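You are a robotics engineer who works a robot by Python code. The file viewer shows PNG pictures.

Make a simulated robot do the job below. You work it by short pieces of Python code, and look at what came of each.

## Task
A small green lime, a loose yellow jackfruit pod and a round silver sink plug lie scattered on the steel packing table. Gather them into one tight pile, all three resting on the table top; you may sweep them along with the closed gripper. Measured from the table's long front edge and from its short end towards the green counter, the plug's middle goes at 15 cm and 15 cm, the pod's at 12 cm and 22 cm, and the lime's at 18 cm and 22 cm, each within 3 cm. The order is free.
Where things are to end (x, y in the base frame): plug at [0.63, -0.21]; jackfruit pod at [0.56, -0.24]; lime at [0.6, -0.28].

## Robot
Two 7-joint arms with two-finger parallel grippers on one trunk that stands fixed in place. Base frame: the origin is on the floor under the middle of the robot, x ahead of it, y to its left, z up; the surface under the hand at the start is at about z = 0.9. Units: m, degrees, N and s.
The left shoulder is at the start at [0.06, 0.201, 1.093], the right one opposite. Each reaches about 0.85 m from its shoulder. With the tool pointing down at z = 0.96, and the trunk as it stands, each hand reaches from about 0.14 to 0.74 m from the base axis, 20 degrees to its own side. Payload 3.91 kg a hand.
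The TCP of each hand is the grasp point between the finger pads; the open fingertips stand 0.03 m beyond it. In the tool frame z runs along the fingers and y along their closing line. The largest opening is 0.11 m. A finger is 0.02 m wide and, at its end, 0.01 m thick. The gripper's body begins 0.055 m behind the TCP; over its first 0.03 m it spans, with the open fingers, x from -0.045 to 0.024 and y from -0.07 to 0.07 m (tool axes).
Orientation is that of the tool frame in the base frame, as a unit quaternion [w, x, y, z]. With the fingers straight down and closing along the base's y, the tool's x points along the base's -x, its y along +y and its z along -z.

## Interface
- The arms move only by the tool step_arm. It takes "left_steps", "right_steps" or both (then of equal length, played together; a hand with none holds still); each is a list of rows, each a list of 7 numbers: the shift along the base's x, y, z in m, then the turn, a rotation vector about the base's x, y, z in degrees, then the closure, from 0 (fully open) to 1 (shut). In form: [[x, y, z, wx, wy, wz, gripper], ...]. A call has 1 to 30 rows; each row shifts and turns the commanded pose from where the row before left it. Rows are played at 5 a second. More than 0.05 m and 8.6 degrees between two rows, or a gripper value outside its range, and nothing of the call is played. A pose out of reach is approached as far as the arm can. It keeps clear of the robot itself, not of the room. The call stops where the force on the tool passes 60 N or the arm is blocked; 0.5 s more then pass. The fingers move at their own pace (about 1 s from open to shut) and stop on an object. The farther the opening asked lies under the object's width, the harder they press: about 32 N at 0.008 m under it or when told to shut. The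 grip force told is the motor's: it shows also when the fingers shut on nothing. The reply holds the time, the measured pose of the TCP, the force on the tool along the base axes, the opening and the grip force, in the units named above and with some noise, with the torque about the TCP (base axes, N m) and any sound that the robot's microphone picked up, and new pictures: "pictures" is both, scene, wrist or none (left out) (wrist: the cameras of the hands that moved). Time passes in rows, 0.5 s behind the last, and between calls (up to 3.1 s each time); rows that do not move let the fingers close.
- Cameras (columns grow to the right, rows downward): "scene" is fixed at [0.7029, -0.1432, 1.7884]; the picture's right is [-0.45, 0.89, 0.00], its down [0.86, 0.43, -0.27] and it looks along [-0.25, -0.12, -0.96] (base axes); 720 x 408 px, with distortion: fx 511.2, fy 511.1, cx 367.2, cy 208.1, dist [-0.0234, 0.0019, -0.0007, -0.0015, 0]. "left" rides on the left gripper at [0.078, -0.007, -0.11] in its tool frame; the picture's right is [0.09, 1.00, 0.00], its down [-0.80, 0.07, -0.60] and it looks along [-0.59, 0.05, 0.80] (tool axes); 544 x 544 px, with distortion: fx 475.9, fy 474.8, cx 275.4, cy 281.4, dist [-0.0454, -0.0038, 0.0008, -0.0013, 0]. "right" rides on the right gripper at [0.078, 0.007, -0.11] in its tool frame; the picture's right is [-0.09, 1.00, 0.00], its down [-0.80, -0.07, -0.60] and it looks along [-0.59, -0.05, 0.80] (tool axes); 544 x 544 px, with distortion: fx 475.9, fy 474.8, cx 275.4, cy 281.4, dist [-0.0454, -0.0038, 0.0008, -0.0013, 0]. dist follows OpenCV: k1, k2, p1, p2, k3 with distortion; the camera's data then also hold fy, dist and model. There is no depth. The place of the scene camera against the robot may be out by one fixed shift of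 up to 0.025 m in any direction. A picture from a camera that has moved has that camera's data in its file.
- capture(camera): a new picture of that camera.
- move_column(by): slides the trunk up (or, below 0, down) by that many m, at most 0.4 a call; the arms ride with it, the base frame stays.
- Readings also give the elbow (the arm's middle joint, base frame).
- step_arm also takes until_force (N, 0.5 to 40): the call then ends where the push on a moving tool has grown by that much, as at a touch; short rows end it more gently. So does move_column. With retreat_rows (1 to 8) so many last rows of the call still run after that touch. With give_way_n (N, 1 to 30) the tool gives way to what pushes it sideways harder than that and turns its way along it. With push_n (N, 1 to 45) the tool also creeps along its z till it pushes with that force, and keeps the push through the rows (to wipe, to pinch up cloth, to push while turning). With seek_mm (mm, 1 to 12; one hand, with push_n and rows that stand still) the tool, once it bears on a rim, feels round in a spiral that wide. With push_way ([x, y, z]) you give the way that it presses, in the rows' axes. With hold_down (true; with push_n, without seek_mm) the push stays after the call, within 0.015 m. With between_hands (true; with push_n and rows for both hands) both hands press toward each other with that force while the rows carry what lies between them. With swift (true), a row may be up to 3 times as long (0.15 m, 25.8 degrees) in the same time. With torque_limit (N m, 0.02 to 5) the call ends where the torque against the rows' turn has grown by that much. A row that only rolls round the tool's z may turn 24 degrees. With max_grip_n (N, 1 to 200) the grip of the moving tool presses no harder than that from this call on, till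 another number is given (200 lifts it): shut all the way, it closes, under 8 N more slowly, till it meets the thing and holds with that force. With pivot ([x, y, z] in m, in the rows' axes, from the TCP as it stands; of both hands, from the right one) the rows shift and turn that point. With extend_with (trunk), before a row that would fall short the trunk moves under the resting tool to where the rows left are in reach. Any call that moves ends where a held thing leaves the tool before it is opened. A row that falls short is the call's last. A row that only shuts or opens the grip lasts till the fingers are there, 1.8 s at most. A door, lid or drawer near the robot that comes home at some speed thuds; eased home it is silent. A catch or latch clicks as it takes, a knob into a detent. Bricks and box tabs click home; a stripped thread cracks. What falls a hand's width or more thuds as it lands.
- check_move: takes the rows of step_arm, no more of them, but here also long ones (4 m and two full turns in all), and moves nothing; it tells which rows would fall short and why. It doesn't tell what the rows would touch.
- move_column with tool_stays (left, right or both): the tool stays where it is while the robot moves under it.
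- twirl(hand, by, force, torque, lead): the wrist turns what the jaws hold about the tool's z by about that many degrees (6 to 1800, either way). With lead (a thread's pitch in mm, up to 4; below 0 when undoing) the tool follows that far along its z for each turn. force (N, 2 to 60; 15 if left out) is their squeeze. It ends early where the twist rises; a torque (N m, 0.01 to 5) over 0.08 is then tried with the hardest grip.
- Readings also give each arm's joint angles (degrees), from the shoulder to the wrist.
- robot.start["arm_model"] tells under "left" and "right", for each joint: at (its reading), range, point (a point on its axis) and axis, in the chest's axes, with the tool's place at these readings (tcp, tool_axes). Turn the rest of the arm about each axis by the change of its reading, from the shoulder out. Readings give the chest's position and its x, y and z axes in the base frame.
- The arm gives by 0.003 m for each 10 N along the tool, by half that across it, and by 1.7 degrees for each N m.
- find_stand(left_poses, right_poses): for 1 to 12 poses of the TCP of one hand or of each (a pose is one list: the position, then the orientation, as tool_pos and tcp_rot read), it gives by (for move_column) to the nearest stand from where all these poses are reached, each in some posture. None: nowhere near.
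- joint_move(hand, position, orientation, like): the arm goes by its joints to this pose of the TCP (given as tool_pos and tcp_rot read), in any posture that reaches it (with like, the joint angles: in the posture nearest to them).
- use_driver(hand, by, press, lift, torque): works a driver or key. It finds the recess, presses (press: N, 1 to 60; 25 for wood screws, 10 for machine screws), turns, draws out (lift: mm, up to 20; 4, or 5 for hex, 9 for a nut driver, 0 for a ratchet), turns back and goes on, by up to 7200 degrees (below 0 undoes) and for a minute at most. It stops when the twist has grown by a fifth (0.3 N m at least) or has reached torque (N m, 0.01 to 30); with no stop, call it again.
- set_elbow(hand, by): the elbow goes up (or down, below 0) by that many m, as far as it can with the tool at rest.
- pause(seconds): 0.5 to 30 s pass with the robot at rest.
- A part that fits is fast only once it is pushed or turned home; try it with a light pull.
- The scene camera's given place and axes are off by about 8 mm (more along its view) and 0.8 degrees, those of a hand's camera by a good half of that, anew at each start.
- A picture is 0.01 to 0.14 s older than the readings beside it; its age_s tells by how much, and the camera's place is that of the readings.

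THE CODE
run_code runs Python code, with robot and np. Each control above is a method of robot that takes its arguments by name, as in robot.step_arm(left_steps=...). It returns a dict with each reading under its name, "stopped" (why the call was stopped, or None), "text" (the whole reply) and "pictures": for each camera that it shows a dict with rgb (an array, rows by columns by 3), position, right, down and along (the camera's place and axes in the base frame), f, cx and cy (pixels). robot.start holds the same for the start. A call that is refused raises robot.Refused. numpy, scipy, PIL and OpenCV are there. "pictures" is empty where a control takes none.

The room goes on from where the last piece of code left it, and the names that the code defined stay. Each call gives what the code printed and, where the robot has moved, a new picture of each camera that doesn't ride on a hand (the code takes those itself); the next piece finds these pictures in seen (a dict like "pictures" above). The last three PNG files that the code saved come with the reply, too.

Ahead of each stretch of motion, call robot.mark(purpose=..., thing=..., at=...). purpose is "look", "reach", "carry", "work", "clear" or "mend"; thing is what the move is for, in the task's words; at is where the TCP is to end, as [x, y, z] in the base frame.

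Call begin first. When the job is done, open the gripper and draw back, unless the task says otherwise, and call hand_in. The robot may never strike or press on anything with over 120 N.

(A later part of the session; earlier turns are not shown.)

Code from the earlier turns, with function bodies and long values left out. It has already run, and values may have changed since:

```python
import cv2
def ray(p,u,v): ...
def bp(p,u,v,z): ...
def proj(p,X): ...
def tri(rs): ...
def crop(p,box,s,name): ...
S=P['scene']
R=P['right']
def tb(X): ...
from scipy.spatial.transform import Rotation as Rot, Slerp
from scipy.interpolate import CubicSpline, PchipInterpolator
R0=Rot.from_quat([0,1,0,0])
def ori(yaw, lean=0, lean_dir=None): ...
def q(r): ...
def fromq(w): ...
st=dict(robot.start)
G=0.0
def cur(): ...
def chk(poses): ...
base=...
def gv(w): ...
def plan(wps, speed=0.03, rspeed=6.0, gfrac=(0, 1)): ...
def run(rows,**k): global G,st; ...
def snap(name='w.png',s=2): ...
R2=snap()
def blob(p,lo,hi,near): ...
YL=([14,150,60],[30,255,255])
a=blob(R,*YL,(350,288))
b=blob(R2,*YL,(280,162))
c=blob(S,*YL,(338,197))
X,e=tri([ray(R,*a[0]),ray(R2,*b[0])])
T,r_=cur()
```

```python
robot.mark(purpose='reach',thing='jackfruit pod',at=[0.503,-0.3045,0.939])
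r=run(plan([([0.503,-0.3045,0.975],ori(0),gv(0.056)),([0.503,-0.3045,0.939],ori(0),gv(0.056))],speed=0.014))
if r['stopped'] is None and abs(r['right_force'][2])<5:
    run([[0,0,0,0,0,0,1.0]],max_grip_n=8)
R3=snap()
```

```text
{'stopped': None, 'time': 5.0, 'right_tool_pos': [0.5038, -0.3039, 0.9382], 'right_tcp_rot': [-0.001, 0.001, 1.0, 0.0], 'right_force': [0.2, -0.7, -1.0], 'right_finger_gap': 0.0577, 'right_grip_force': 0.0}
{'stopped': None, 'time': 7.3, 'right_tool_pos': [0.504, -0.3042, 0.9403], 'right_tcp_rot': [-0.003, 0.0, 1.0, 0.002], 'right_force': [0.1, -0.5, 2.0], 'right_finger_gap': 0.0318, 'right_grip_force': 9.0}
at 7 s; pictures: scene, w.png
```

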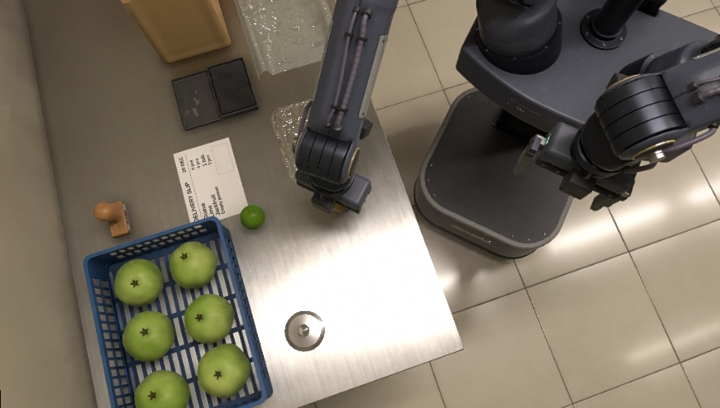

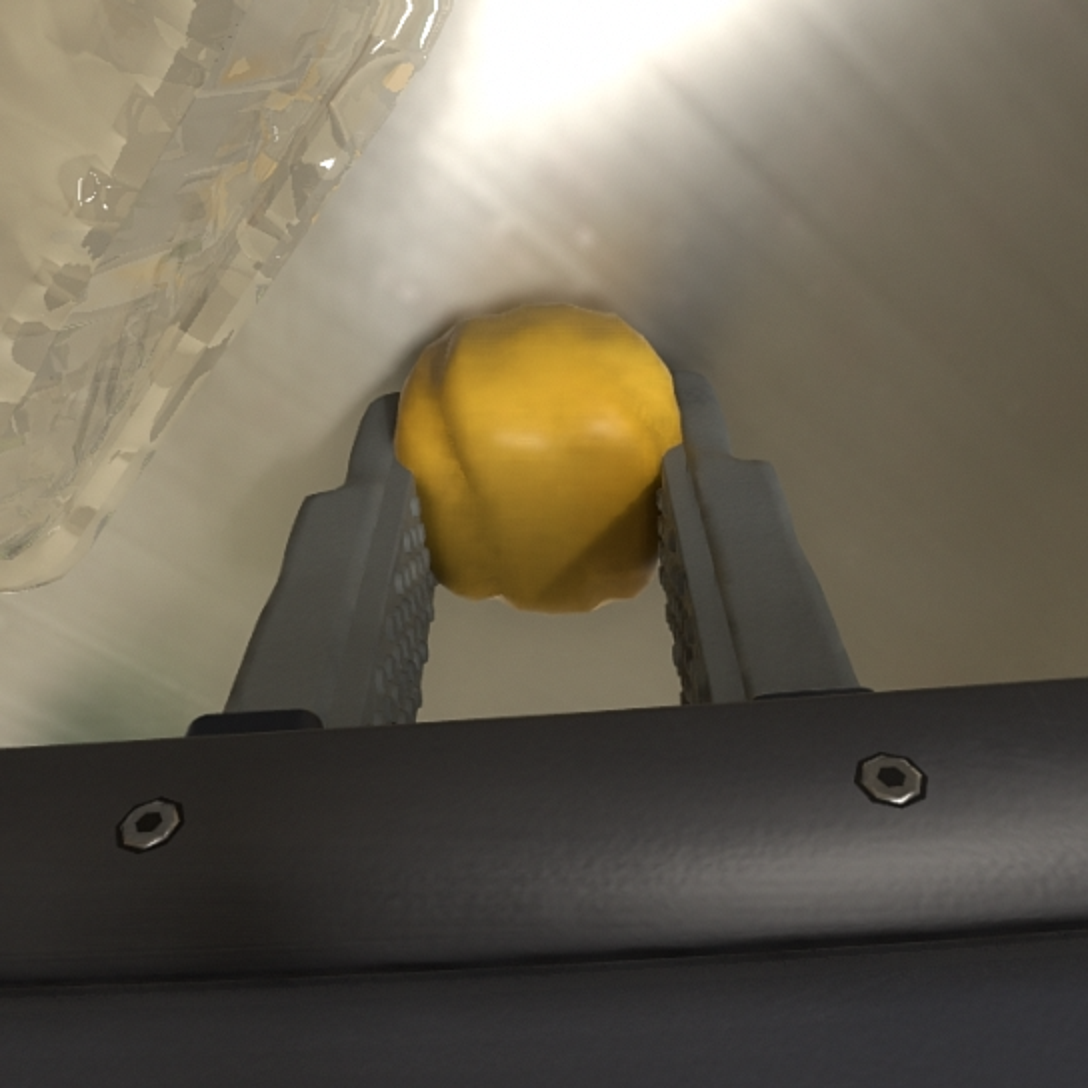

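```python
robot.mark(purpose='carry',thing='jackfruit pod',at=[0.560,-0.243,0.939])
r=run(plan([([0.511,-0.296,0.962],ori(-2),1),([0.552,-0.252,0.962],ori(-17),1),([0.560,-0.243,0.939],ori(-20),1)],speed=0.016))
R4=snap()
```

```text
{'stopped': None, 'time': 9.4, 'right_tool_pos': [0.5597, -0.2446, 0.9392], 'right_tcp_rot': [0.0, 0.171, 0.985, -0.001], 'right_force': [-0.4, -1.5, 2.4], 'right_finger_gap': 0.0318, 'right_grip_force': 9.8}
at 9 s; pictures: scene, w.png
```

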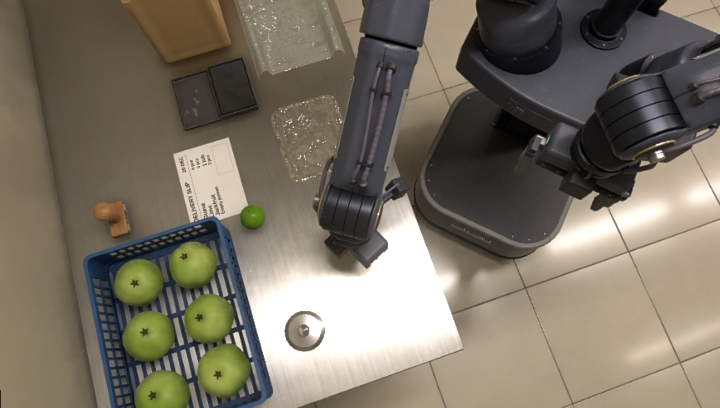

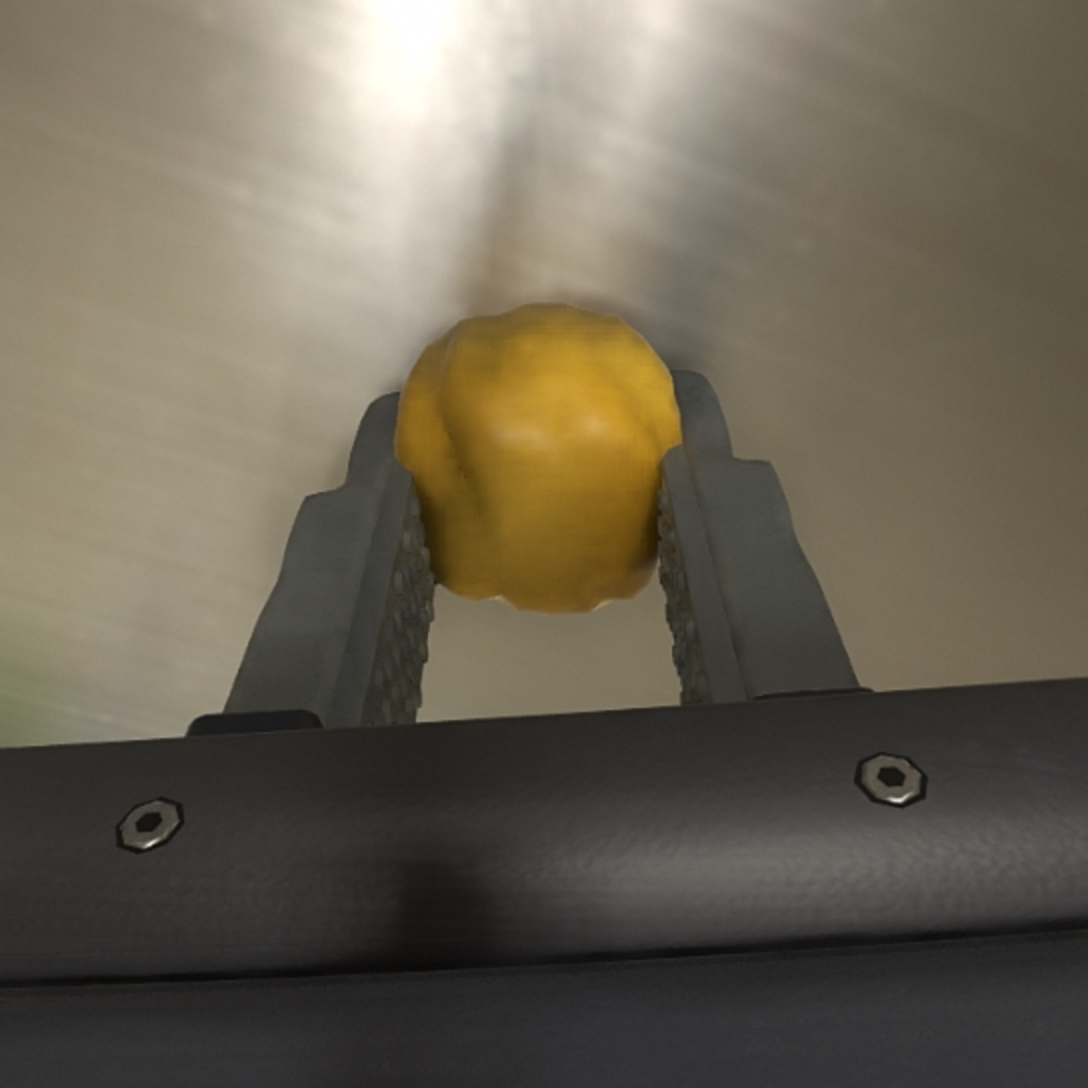

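```python
robot.mark(purpose='clear',thing='jackfruit pod',at=[0.560,-0.244,0.939])
run([[0,0,0,0,0,0,gv(0.068)]])
robot.mark(purpose='reach',thing='lime',at=[0.585,-0.414,1.012])
r=run(plan([([0.560,-0.246,0.99],ori(-21),G),([0.570,-0.32,1.022],ori(-33,5,-45),G),([0.585,-0.414,1.012],ori(-45,10),G)],speed=0.026))
R5=snap()
```

```text
{'stopped': None, 'time': 10.2, 'right_tool_pos': [0.5594, -0.2424, 0.9376], 'right_tcp_rot': [-0.001, 0.176, 0.984, 0.0], 'right_force': [-0.6, -0.2, 0.0], 'right_finger_gap': 0.0677, 'right_grip_force': 0.0}
{'stopped': None, 'time': 13.0, 'right_tool_pos': [0.5848, -0.4168, 1.0109], 'right_tcp_rot': [0.083, 0.378, 0.922, -0.035], 'right_force': [0.0, 0.2, -0.7], 'right_finger_gap': 0.0677, 'right_grip_force': 0.0}
at 13 s; pictures: scene, w.png
```

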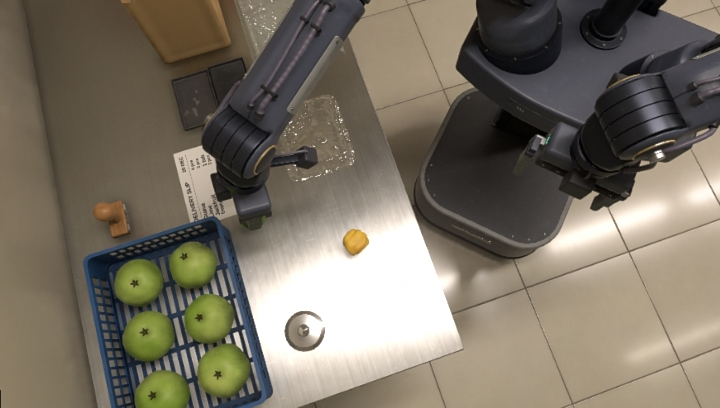

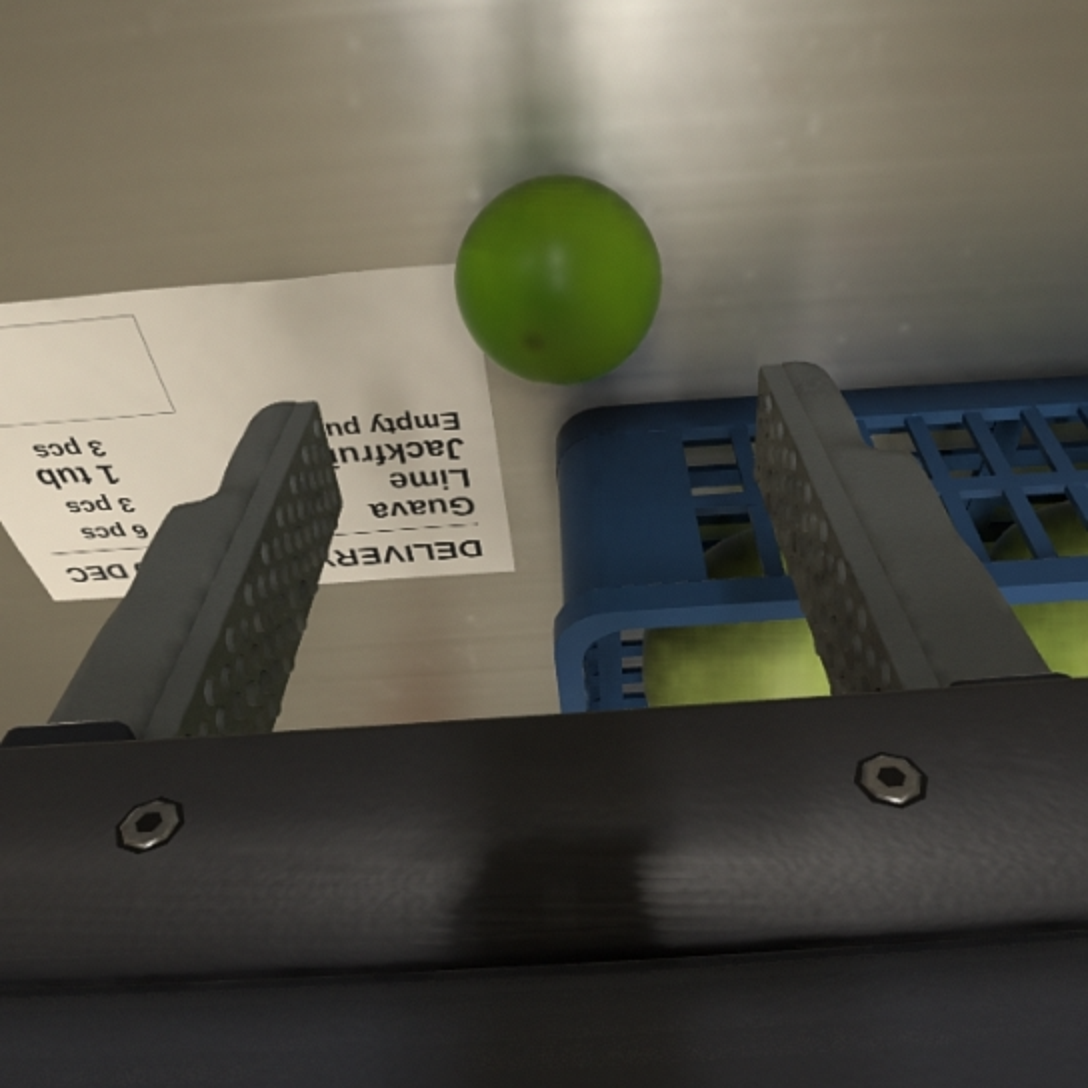

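```python
def fix(p,k=0.007):
    p=dict(p); p['position']=np.array(p['position'])+k*np.array(p['along'])+0.001*np.array(p['right']); return p
for k in [0,0.007]:
    print('box',tri([ray(fix(R5,k),133/2-.25,315/2-.25),ray(fix(R,k),40+357/4-.4,200+464/4-.4)]),tri([ray(fix(R5,k),174/2-.25,412/2-.25),ray(fix(R,k),40+297/4-.4,200+538/4-.4)]))
F=fix(R5)
for z in [0.92,0.925,0.93]: print('lime',bp(F,279,139.5,z),np.linalg.norm(bp(F,227.5,139.5,z)-bp(F,330.5,139.5,z)))
for z in [0.9,0.905]: print('basket foot',tb(bp(F,350,200,z)))
for z in [0.96,0.97,0.98,0.99]: print('rim',z,tb(bp(F,350,291,z)),tb(bp(F,350,303,z)),tb(bp(S,70+925/6,200+200/6,z+.012)))
print('pod',bp(seen['scene'],*blob(seen['scene'],*YL,(355,241))[0],0.935))
print(bp(F,266,171,0.945),tri([ray(F,266.5,171),ray(S,230+150/8-.44,170+328/8-.44)]))
```

```text
box (array([ 0.5292, -0.5047,  0.9055]), [np.float64(0.0034810627283997364), np.float64(0.0034810627283998184)]) (array([ 0.5498, -0.5252,  0.9064]), [np.float64(0.0033058314166341638), np.float64(0.0033058314166343277)])
box (array([ 0.5321, -0.5051,  0.9028]), [np.float64(0.0020564315688817543), np.float64(0.002056431568881727)]) (array([ 0.5523, -0.5252,  0.904 ]), [np.float64(0.0019763463627800832), np.float64(0.001976346362780267)])
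lime [ 0.597  -0.4231  0.92  ] 0.04381110004238904
lime [ 0.595 -0.421  0.925] 0.04260885917100208
lime [ 0.5931 -0.4189  0.93  ] 0.04140661829961499
basket foot [0.3266 0.2849]
basket foot [0.3228 0.2856]
rim 0.96 [0.3313 0.292 ] [0.3395 0.2917] [0.3157 0.3002]
rim 0.97 [0.32   0.2936] [0.3277 0.2933] [0.3137 0.297 ]
rim 0.98 [0.3088 0.2952] [0.3159 0.2949] [0.3117 0.2939]
rim 0.99 [0.2976 0.2967] [0.3041 0.2965] [0.3097 0.2908]
pod [ 0.5471 -0.2443  0.935 ]
[ 0.5923 -0.4261  0.945 ] (array([ 0.5859, -0.4223,  0.9593]), [np.float64(0.0034200081735953464), np.float64(0.0034200081735952727)])
at 13 s; pictures: none, as the robot has not moved
```

```python
robot.mark(purpose='reach',thing='lime',at=[0.593,-0.419,0.941])
r=run(plan([([0.591,-0.4175,0.975],ori(-45,10),G),([0.593,-0.419,0.941],ori(-45,10),G)],speed=0.015))
if r['stopped'] is None and abs(r['right_force'][2])<5:
    run([[0,0,0,0,0,0,1.0]],max_grip_n=8)
R6=snap()
```

```text
{'stopped': None, 'time': 14.6, 'right_tool_pos': [0.5937, -0.4181, 0.9409], 'right_tcp_rot': [0.081, 0.382, 0.92, -0.035], 'right_force': [-0.1, 0.0, -0.7], 'right_finger_gap': 0.0677, 'right_grip_force': 0.1}
{'stopped': None, 'time': 17.2, 'right_tool_pos': [0.5941, -0.4183, 0.9414], 'right_tcp_rot': [0.081, 0.382, 0.92, -0.034], 'right_force': [-1.1, 0.5, 0.5], 'right_finger_gap': 0.0412, 'right_grip_force': 7.0}
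at 17 s; pictures: scene, w.png
```

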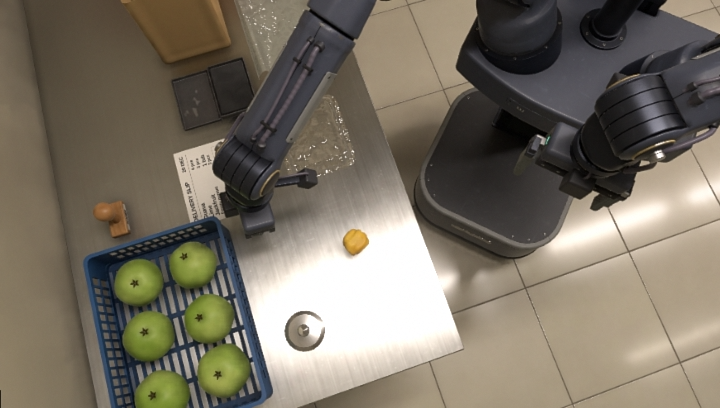

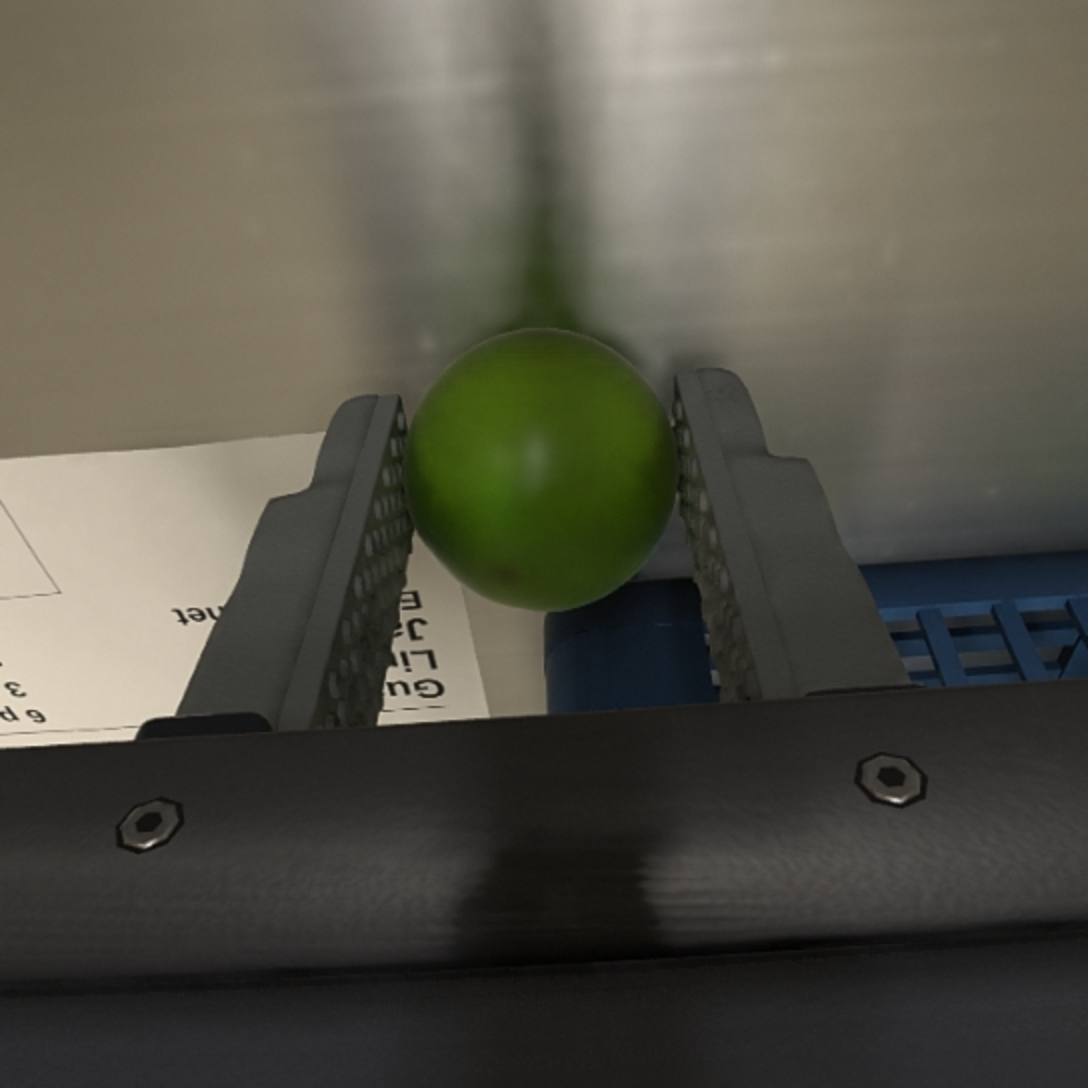

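```python
robot.mark(purpose='carry',thing='lime',at=[0.596,-0.280,0.9405])
o=ori(-45,10)
r=run(plan([([0.591,-0.408,0.966],o,1),([0.596,-0.293,0.964],o,1),([0.596,-0.280,0.9405],o,1)],speed=0.018))
R7=snap()
```

```text
{'stopped': 'stopped in row 11 (right hand): the held thing left the tool; the commanded pose is now the measured one', 'time': 19.8, 'right_tool_pos': [0.5948, -0.2864, 0.9606], 'right_tcp_rot': [0.079, 0.382, 0.92, -0.034], 'right_force': [0.0, -0.1, 0.3], 'right_finger_gap': 0.0298, 'right_grip_force': 0.0}
at 20 s; pictures: scene, w.png
```

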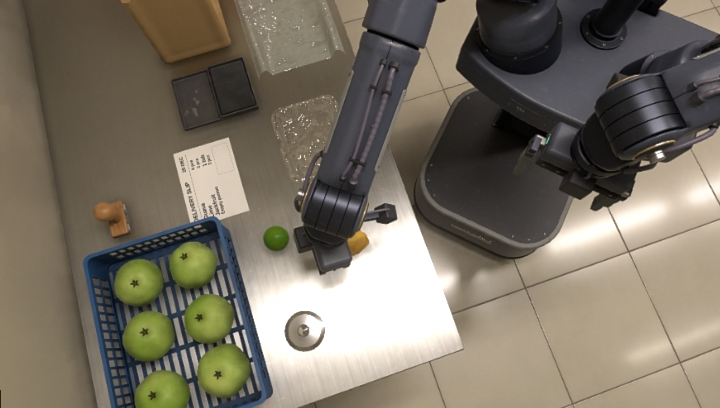

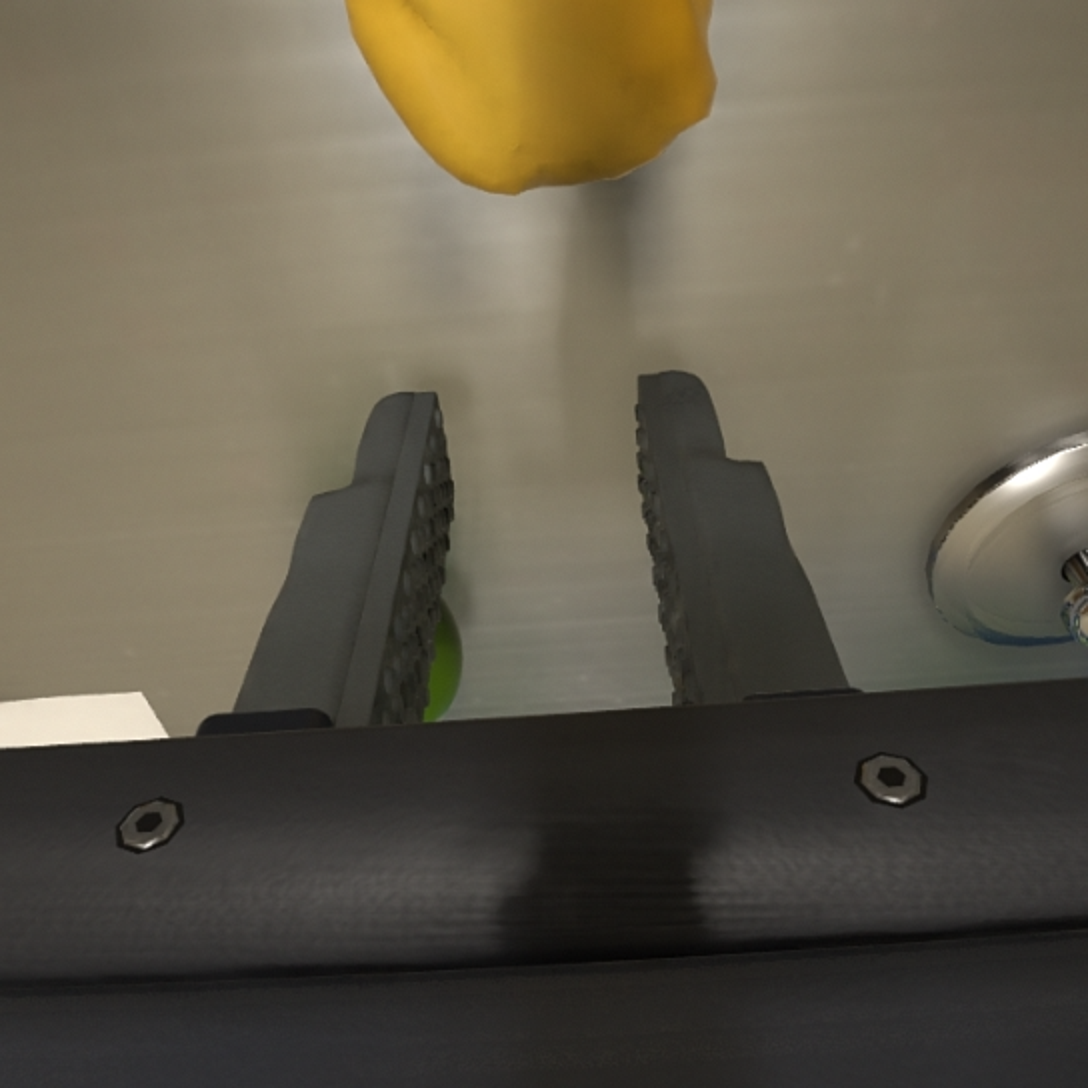

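```python
print(r['text'])
GR=([35,150,30],[60,255,255])
S2=robot.capture(camera='scene')['pictures']['scene']
for p,n in [(S,(252,216)),(seen['scene'],(276,237)),(S2,(276,237))]:
    b=blob(p,*GR,n);print(b[:2],bp(p,*b[0],0.937))
F6=fix(R6)
X,e=tri([ray(F6,270.5,234),ray(F,279,139.5)]);print(X,e)
o6,d6=ray(F6,270.5,234)
for D in [0.0415,0.043,0.044]:
    X=o6+d6*D/2/np.sin(np.arctan(68.3/476));print(X,fromq([0.081, 0.382, 0.92, -0.034]).inv().apply(X-[0.5941, -0.4183, 0.9414]))
rr=robot.capture(camera='right');print(rr['text'])
crop(S2,(200,170,400,370),5,'a.png');crop(R6,(170,150,380,330),6,'b.png');crop(R7,(440,200,544,340),8,'c.png')
```

```text
time: 19.8
left_tool_pos: [0.3774, 0.0003, 1.0984]
left_tcp_rot: [-0.001, 0.0, 1.0, 0.002]
left_force: [-0.5, 0.8, 0.0]
left_ft_torque: [-0.03, -0.01, 0.01]
left_finger_gap: 0.11
left_grip_force: 0.0
left_joint angles: [-39.7, 26.2, -0.2, 97.4, -16.3, 70.2, 46.9]
left_elbow: [0.177, 0.218, 1.4118]
right_tool_pos: [0.5948, -0.2864, 0.9606]
right_tcp_rot: [0.079, 0.382, 0.92, -0.034]
right_force: [0.0, -0.1, 0.3]
right_ft_torque: [-0.03, 0.03, 0.03]
right_finger_gap: 0.0298
right_grip_force: 0.0
right_joint angles: [-1.5, 44.9, -8.4, 75.1, -25.7, 53.5, 54.0]
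right_elbow: [0.2957, -0.2776, 1.3181]
right joints allow a turn about the tool's z of: [160.0, -240.0]
trunk travel left (down, up): [-0.537, 0.053]
chest position: [0.002, -0.0013, 1.0933]
chest axes: [[1.0, 0.0, -0.0021], [0.0, 1.0, 0.0005], [0.0021, -0.0005, 1.0]]
stopped in row 11 (right hand): the held thing left the tool; the commanded pose is now the measured one
(array([252.0487, 216.7611]), (241, 206, 23, 23)) [ 0.5884 -0.422   0.937 ]
(array([275.637 , 237.8386]), (264, 227, 24, 23)) [ 0.6027 -0.3674  0.937 ]
(array([275.6486, 237.8495]), (264, 227, 24, 23)) [ 0.6027 -0.3674  0.937 ]
[ 0.5984 -0.4239  0.9175] [np.float64(0.0004978113339285388), np.float64(0.00049781133392863)]
[ 0.5967 -0.4211  0.9213] [-0.0002 -0.0001  0.0204]
[ 0.5989 -0.4238  0.9173] [-0.0029 -0.0004  0.025 ]
[ 0.6004 -0.4255  0.9147] [-0.0047 -0.0006  0.028 ]
taken
at 21 s; pictures: a.png, b.png, c.png
```

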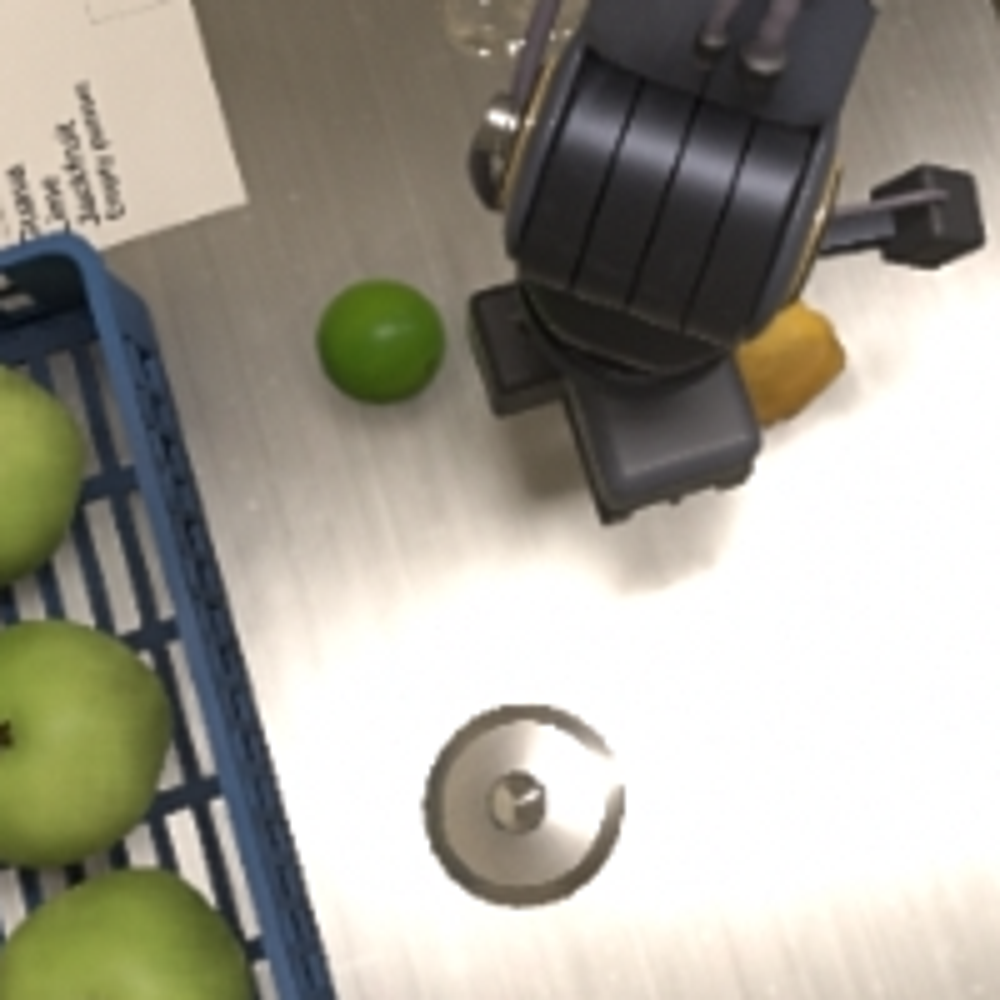

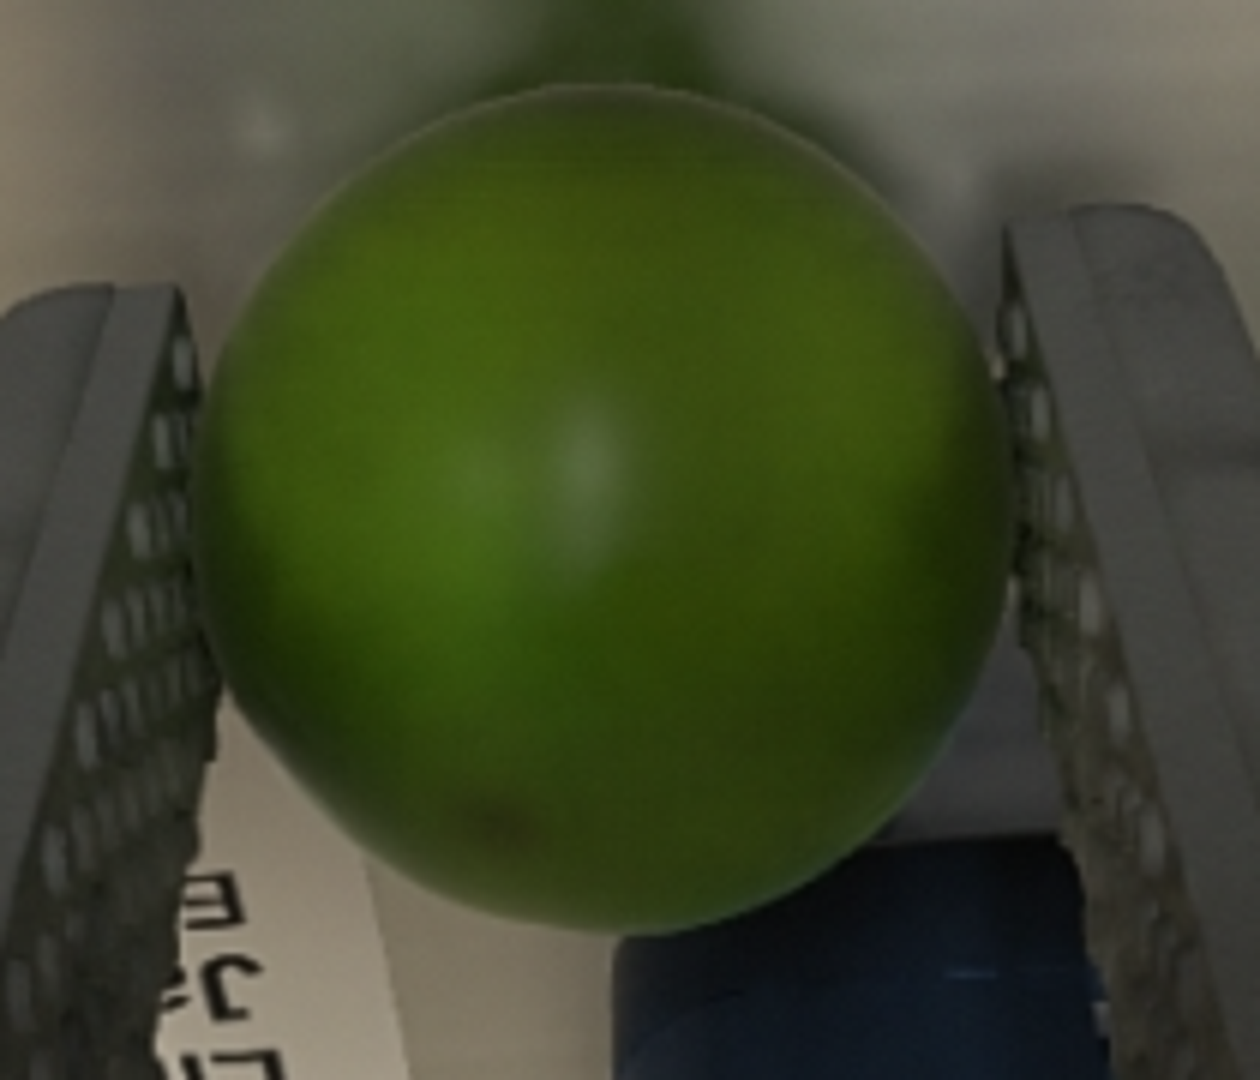

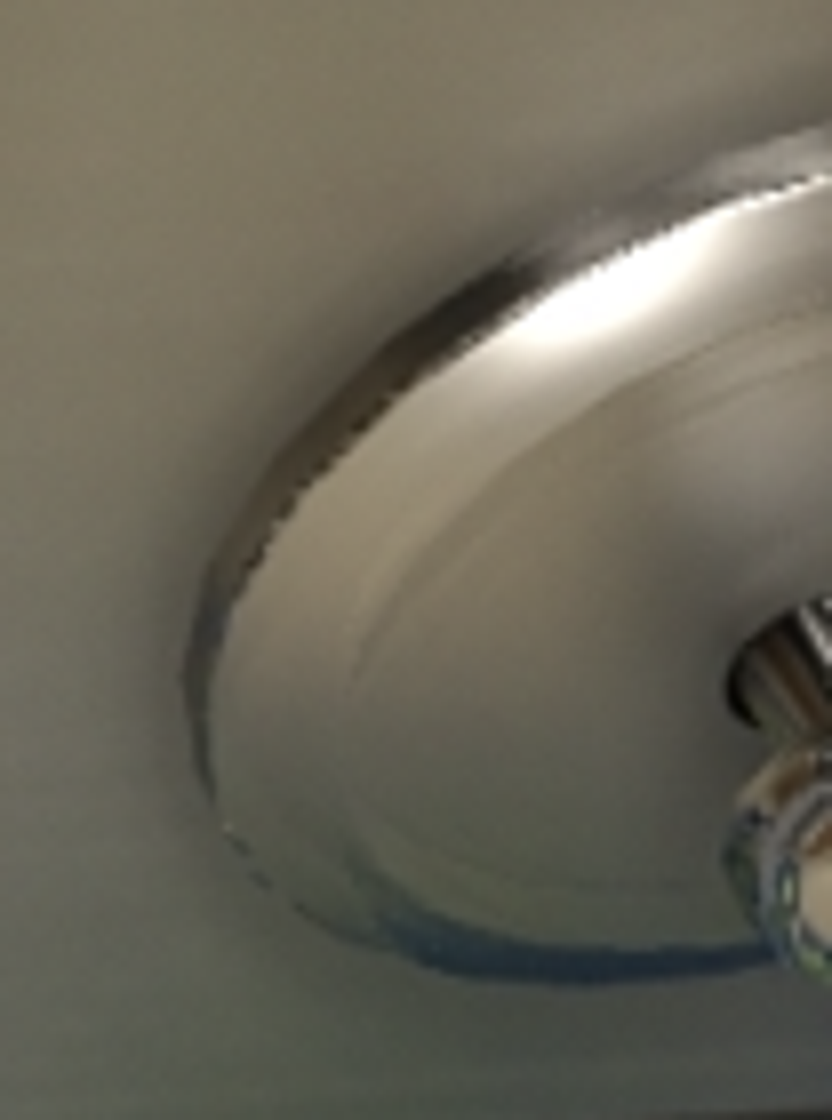

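```python
robot.mark(purpose='mend',thing='lime',at=[0.610,-0.3665,0.932])
G=gv(0.045)
r=run(plan([([0.596,-0.31,0.984],o,gv(0.068)),([0.606,-0.362,0.985],o,gv(0.068))],speed=0.02))
R8=snap()
b=blob(R8,*GR,(275,170));F8=fix(R8);print(b[:2],[bp(F8,*b[0],z) for z in (0.917,0.92,0.923)])
```

```text
{'stopped': None, 'time': 23.2, 'right_tool_pos': [0.6049, -0.3621, 0.9838], 'right_tcp_rot': [0.08, 0.38, 0.921, -0.032], 'right_force': [-0.7, -0.3, 0.6], 'right_finger_gap': 0.0677, 'right_grip_force': 0.1}
(array([271.7117, 168.7614]), (217, 112, 112, 114)) [array([ 0.6137, -0.3695,  0.917 ]), array([ 0.6125, -0.368 ,  0.92  ]), array([ 0.6112, -0.3666,  0.923 ])]
at 23 s; pictures: scene, w.png
```

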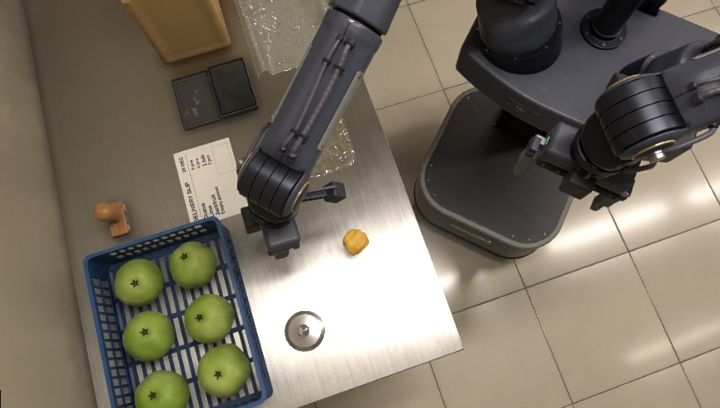

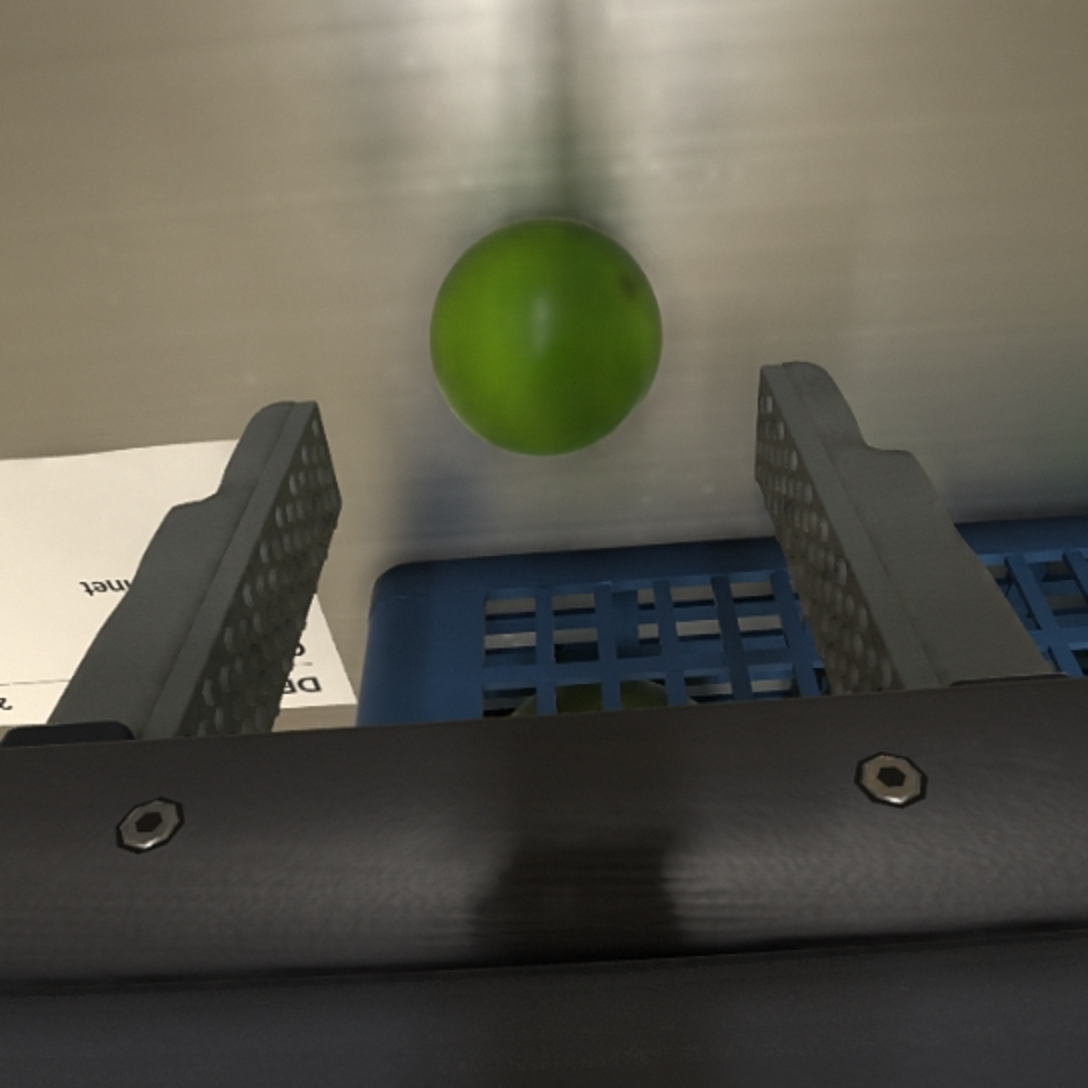

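```python
robot.mark(purpose='mend',thing='lime',at=[0.6115,-0.367,0.932])
r=run(plan([([0.6115,-0.367,0.932],o,G)],speed=0.014))
if r['stopped'] is None and abs(r['right_force'][2])<5:
    run([[0,0,0,0,0,0,1.0]],max_grip_n=16)
R9=snap()
```

```text
{'stopped': None, 'time': 24.8, 'right_tool_pos': [0.6121, -0.3676, 0.9315], 'right_tcp_rot': [0.079, 0.38, 0.921, -0.032], 'right_force': [-0.7, 0.1, -0.5], 'right_finger_gap': 0.0677, 'right_grip_force': 0.0}
{'stopped': None, 'time': 26.3, 'right_tool_pos': [0.6122, -0.3674, 0.9314], 'right_tcp_rot': [0.081, 0.38, 0.921, -0.035], 'right_force': [-0.5, -0.4, -0.2], 'right_finger_gap': 0.0411, 'right_grip_force': 9.5}
at 26 s; pictures: scene, w.png
```

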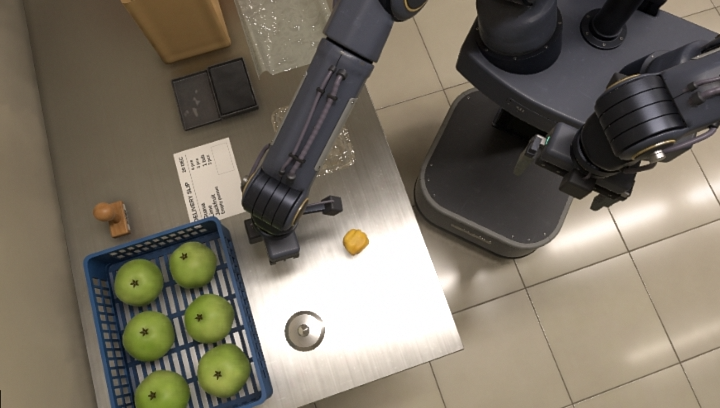

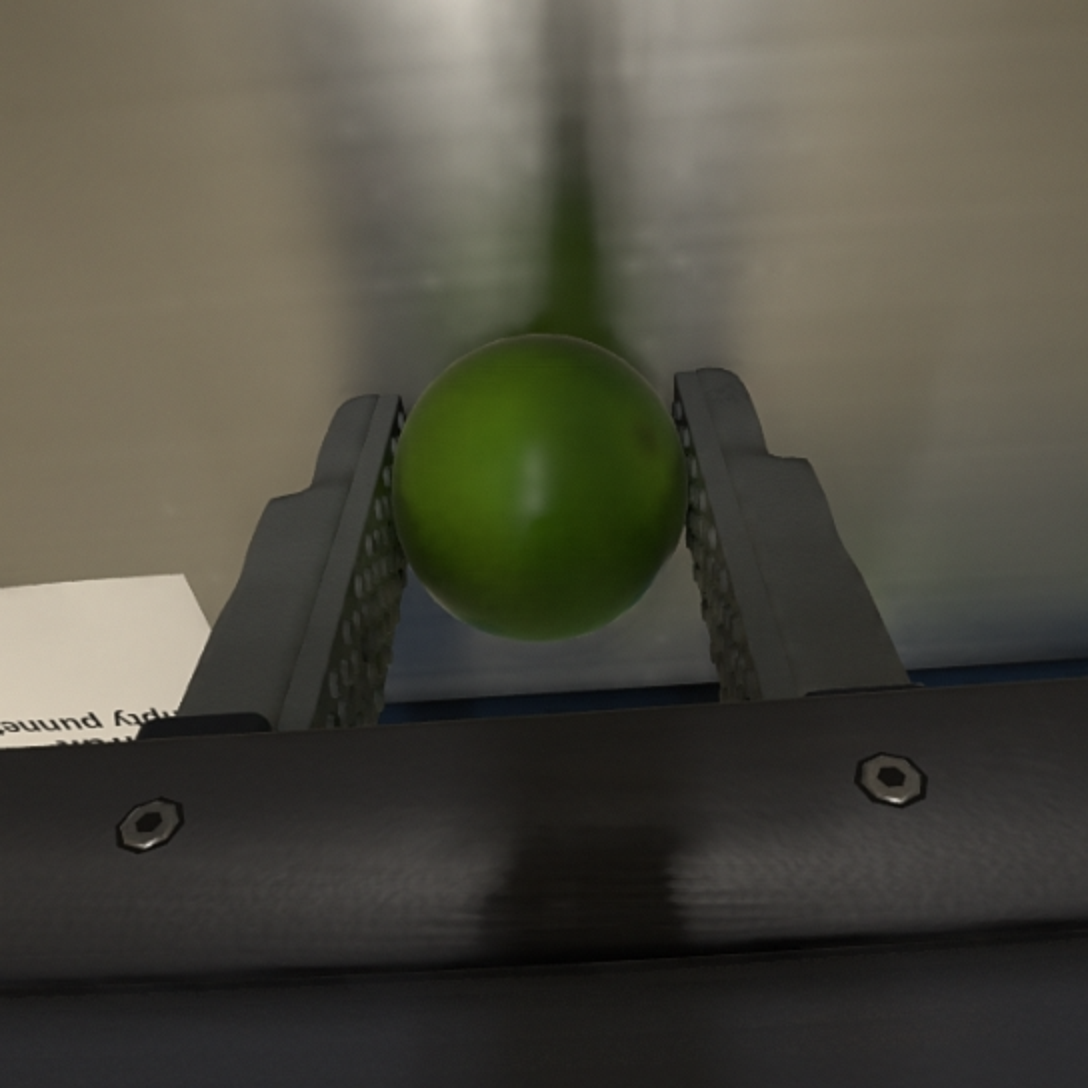

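```python
robot.mark(purpose='carry',thing='lime',at=[0.597,-0.281,0.931])
r=run(plan([([0.611,-0.361,0.943],o,1),([0.598,-0.289,0.942],o,1),([0.597,-0.281,0.931],o,1)],speed=0.013))
R10=snap()
```

```text
{'stopped': None, 'time': 28.6, 'right_tool_pos': [0.5971, -0.279, 0.9317], 'right_tcp_rot': [0.081, 0.38, 0.921, -0.036], 'right_force': [0.1, -0.8, 0.7], 'right_finger_gap': 0.0404, 'right_grip_force': 13.7}
at 29 s; pictures: scene, w.png
```

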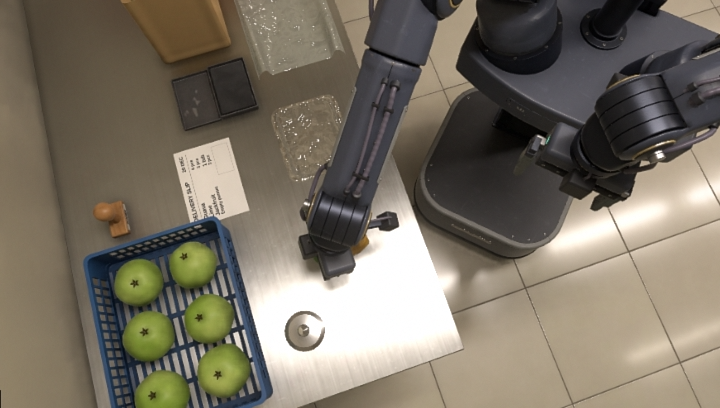

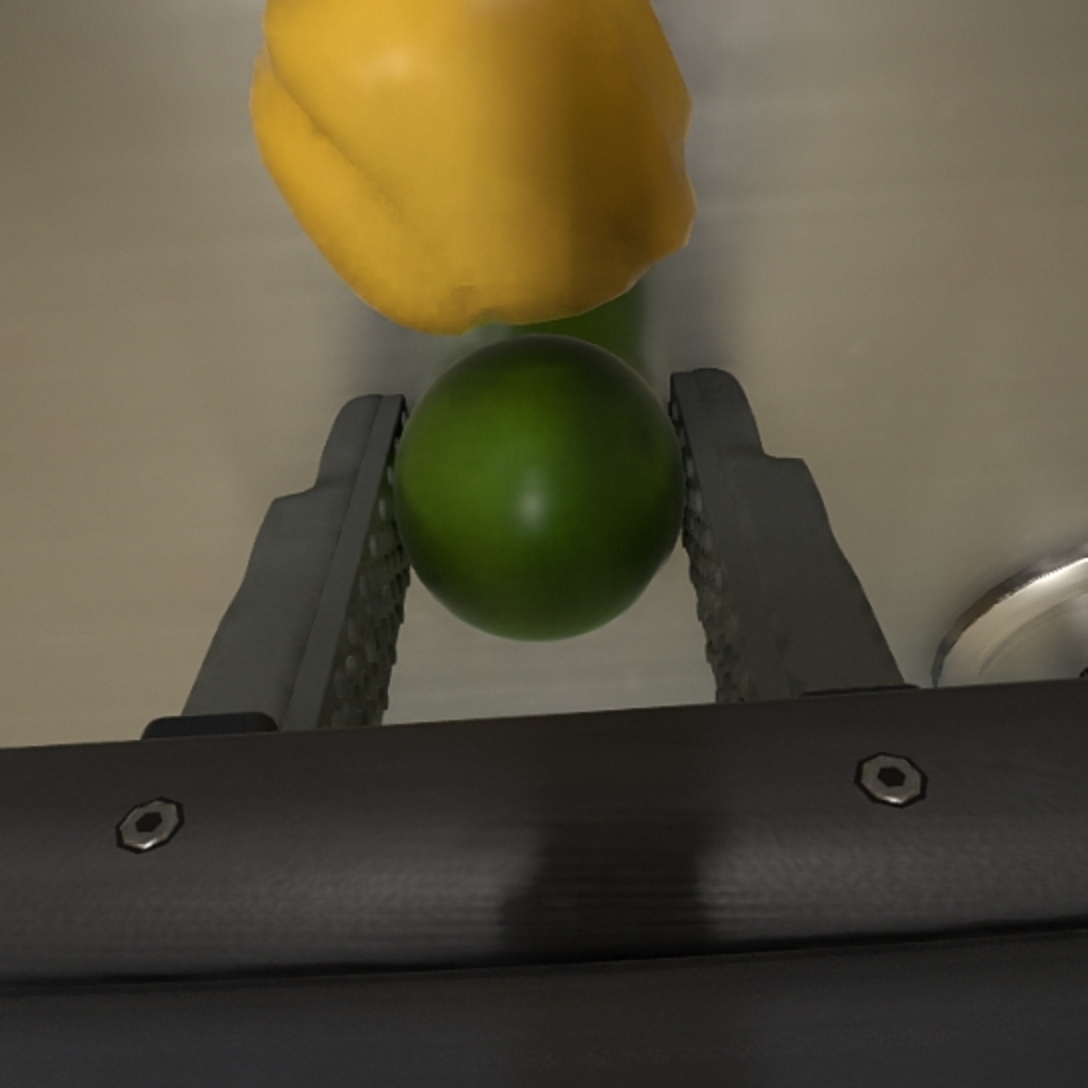

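```python
F7=fix(R7)
for z in [0.9,0.905,0.91]: print('stem foot',bp(F7,539,284,z))
for z in [0.92,0.925,0.93,0.935]: print('knob',bp(F7,546,308,z))
for oo in [ori(-45,10),ori(-25,12),ori(-25,15)]:
    chk([([0.597,-0.28,0.985],o),([0.716,-0.248,0.995],oo),([0.724,-0.251,0.94],oo),([0.724,-0.251,0.96],oo),([0.62,-0.215,0.94],oo)])
```

```text
stem foot [ 0.7346 -0.2573  0.9   ]
stem foot [ 0.7279 -0.2559  0.905 ]
stem foot [ 0.7213 -0.2546  0.91  ]
knob [ 0.7249 -0.2574  0.92  ]
knob [ 0.7176 -0.2558  0.925 ]
knob [ 0.7102 -0.2542  0.93  ]
knob [ 0.7029 -0.2526  0.935 ]
every row is in reach
every row is in reach
every row is in reach
at 29 s; pictures: scene
```

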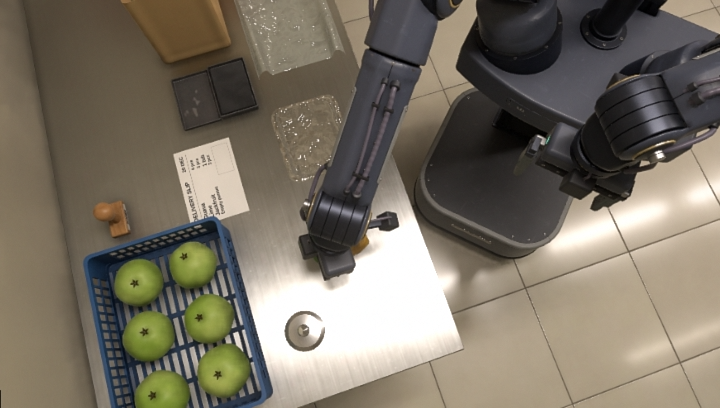

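```python
robot.mark(purpose='clear',thing='lime',at=[0.597,-0.280,0.932])
run([[0,0,0,0,0,0,gv(0.062)]])
o2=ori(-35,11)
robot.mark(purpose='reach',thing='sink plug',at=[0.718,-0.249,0.98])
r=run(plan([([0.597,-0.280,0.974],o,G),([0.65,-0.268,0.995],ori(-41,10.5),G),([0.718,-0.249,0.98],o2,gv(0.045))],speed=0.022))
R11=snap()
```

```text
{'stopped': None, 'time': 29.4, 'right_tool_pos': [0.5967, -0.28, 0.932], 'right_tcp_rot': [0.082, 0.383, 0.92, -0.033], 'right_force': [-0.6, 0.0, -0.3], 'right_finger_gap': 0.0622, 'right_grip_force': 0.1}
{'stopped': None, 'time': 32.4, 'right_tool_pos': [0.7187, -0.2488, 0.9797], 'right_tcp_rot': [0.09, 0.299, 0.95, -0.029], 'right_force': [-0.4, 0.8, -0.3], 'right_finger_gap': 0.0442, 'right_grip_force': 0.2}
at 32 s; pictures: scene, w.png
```

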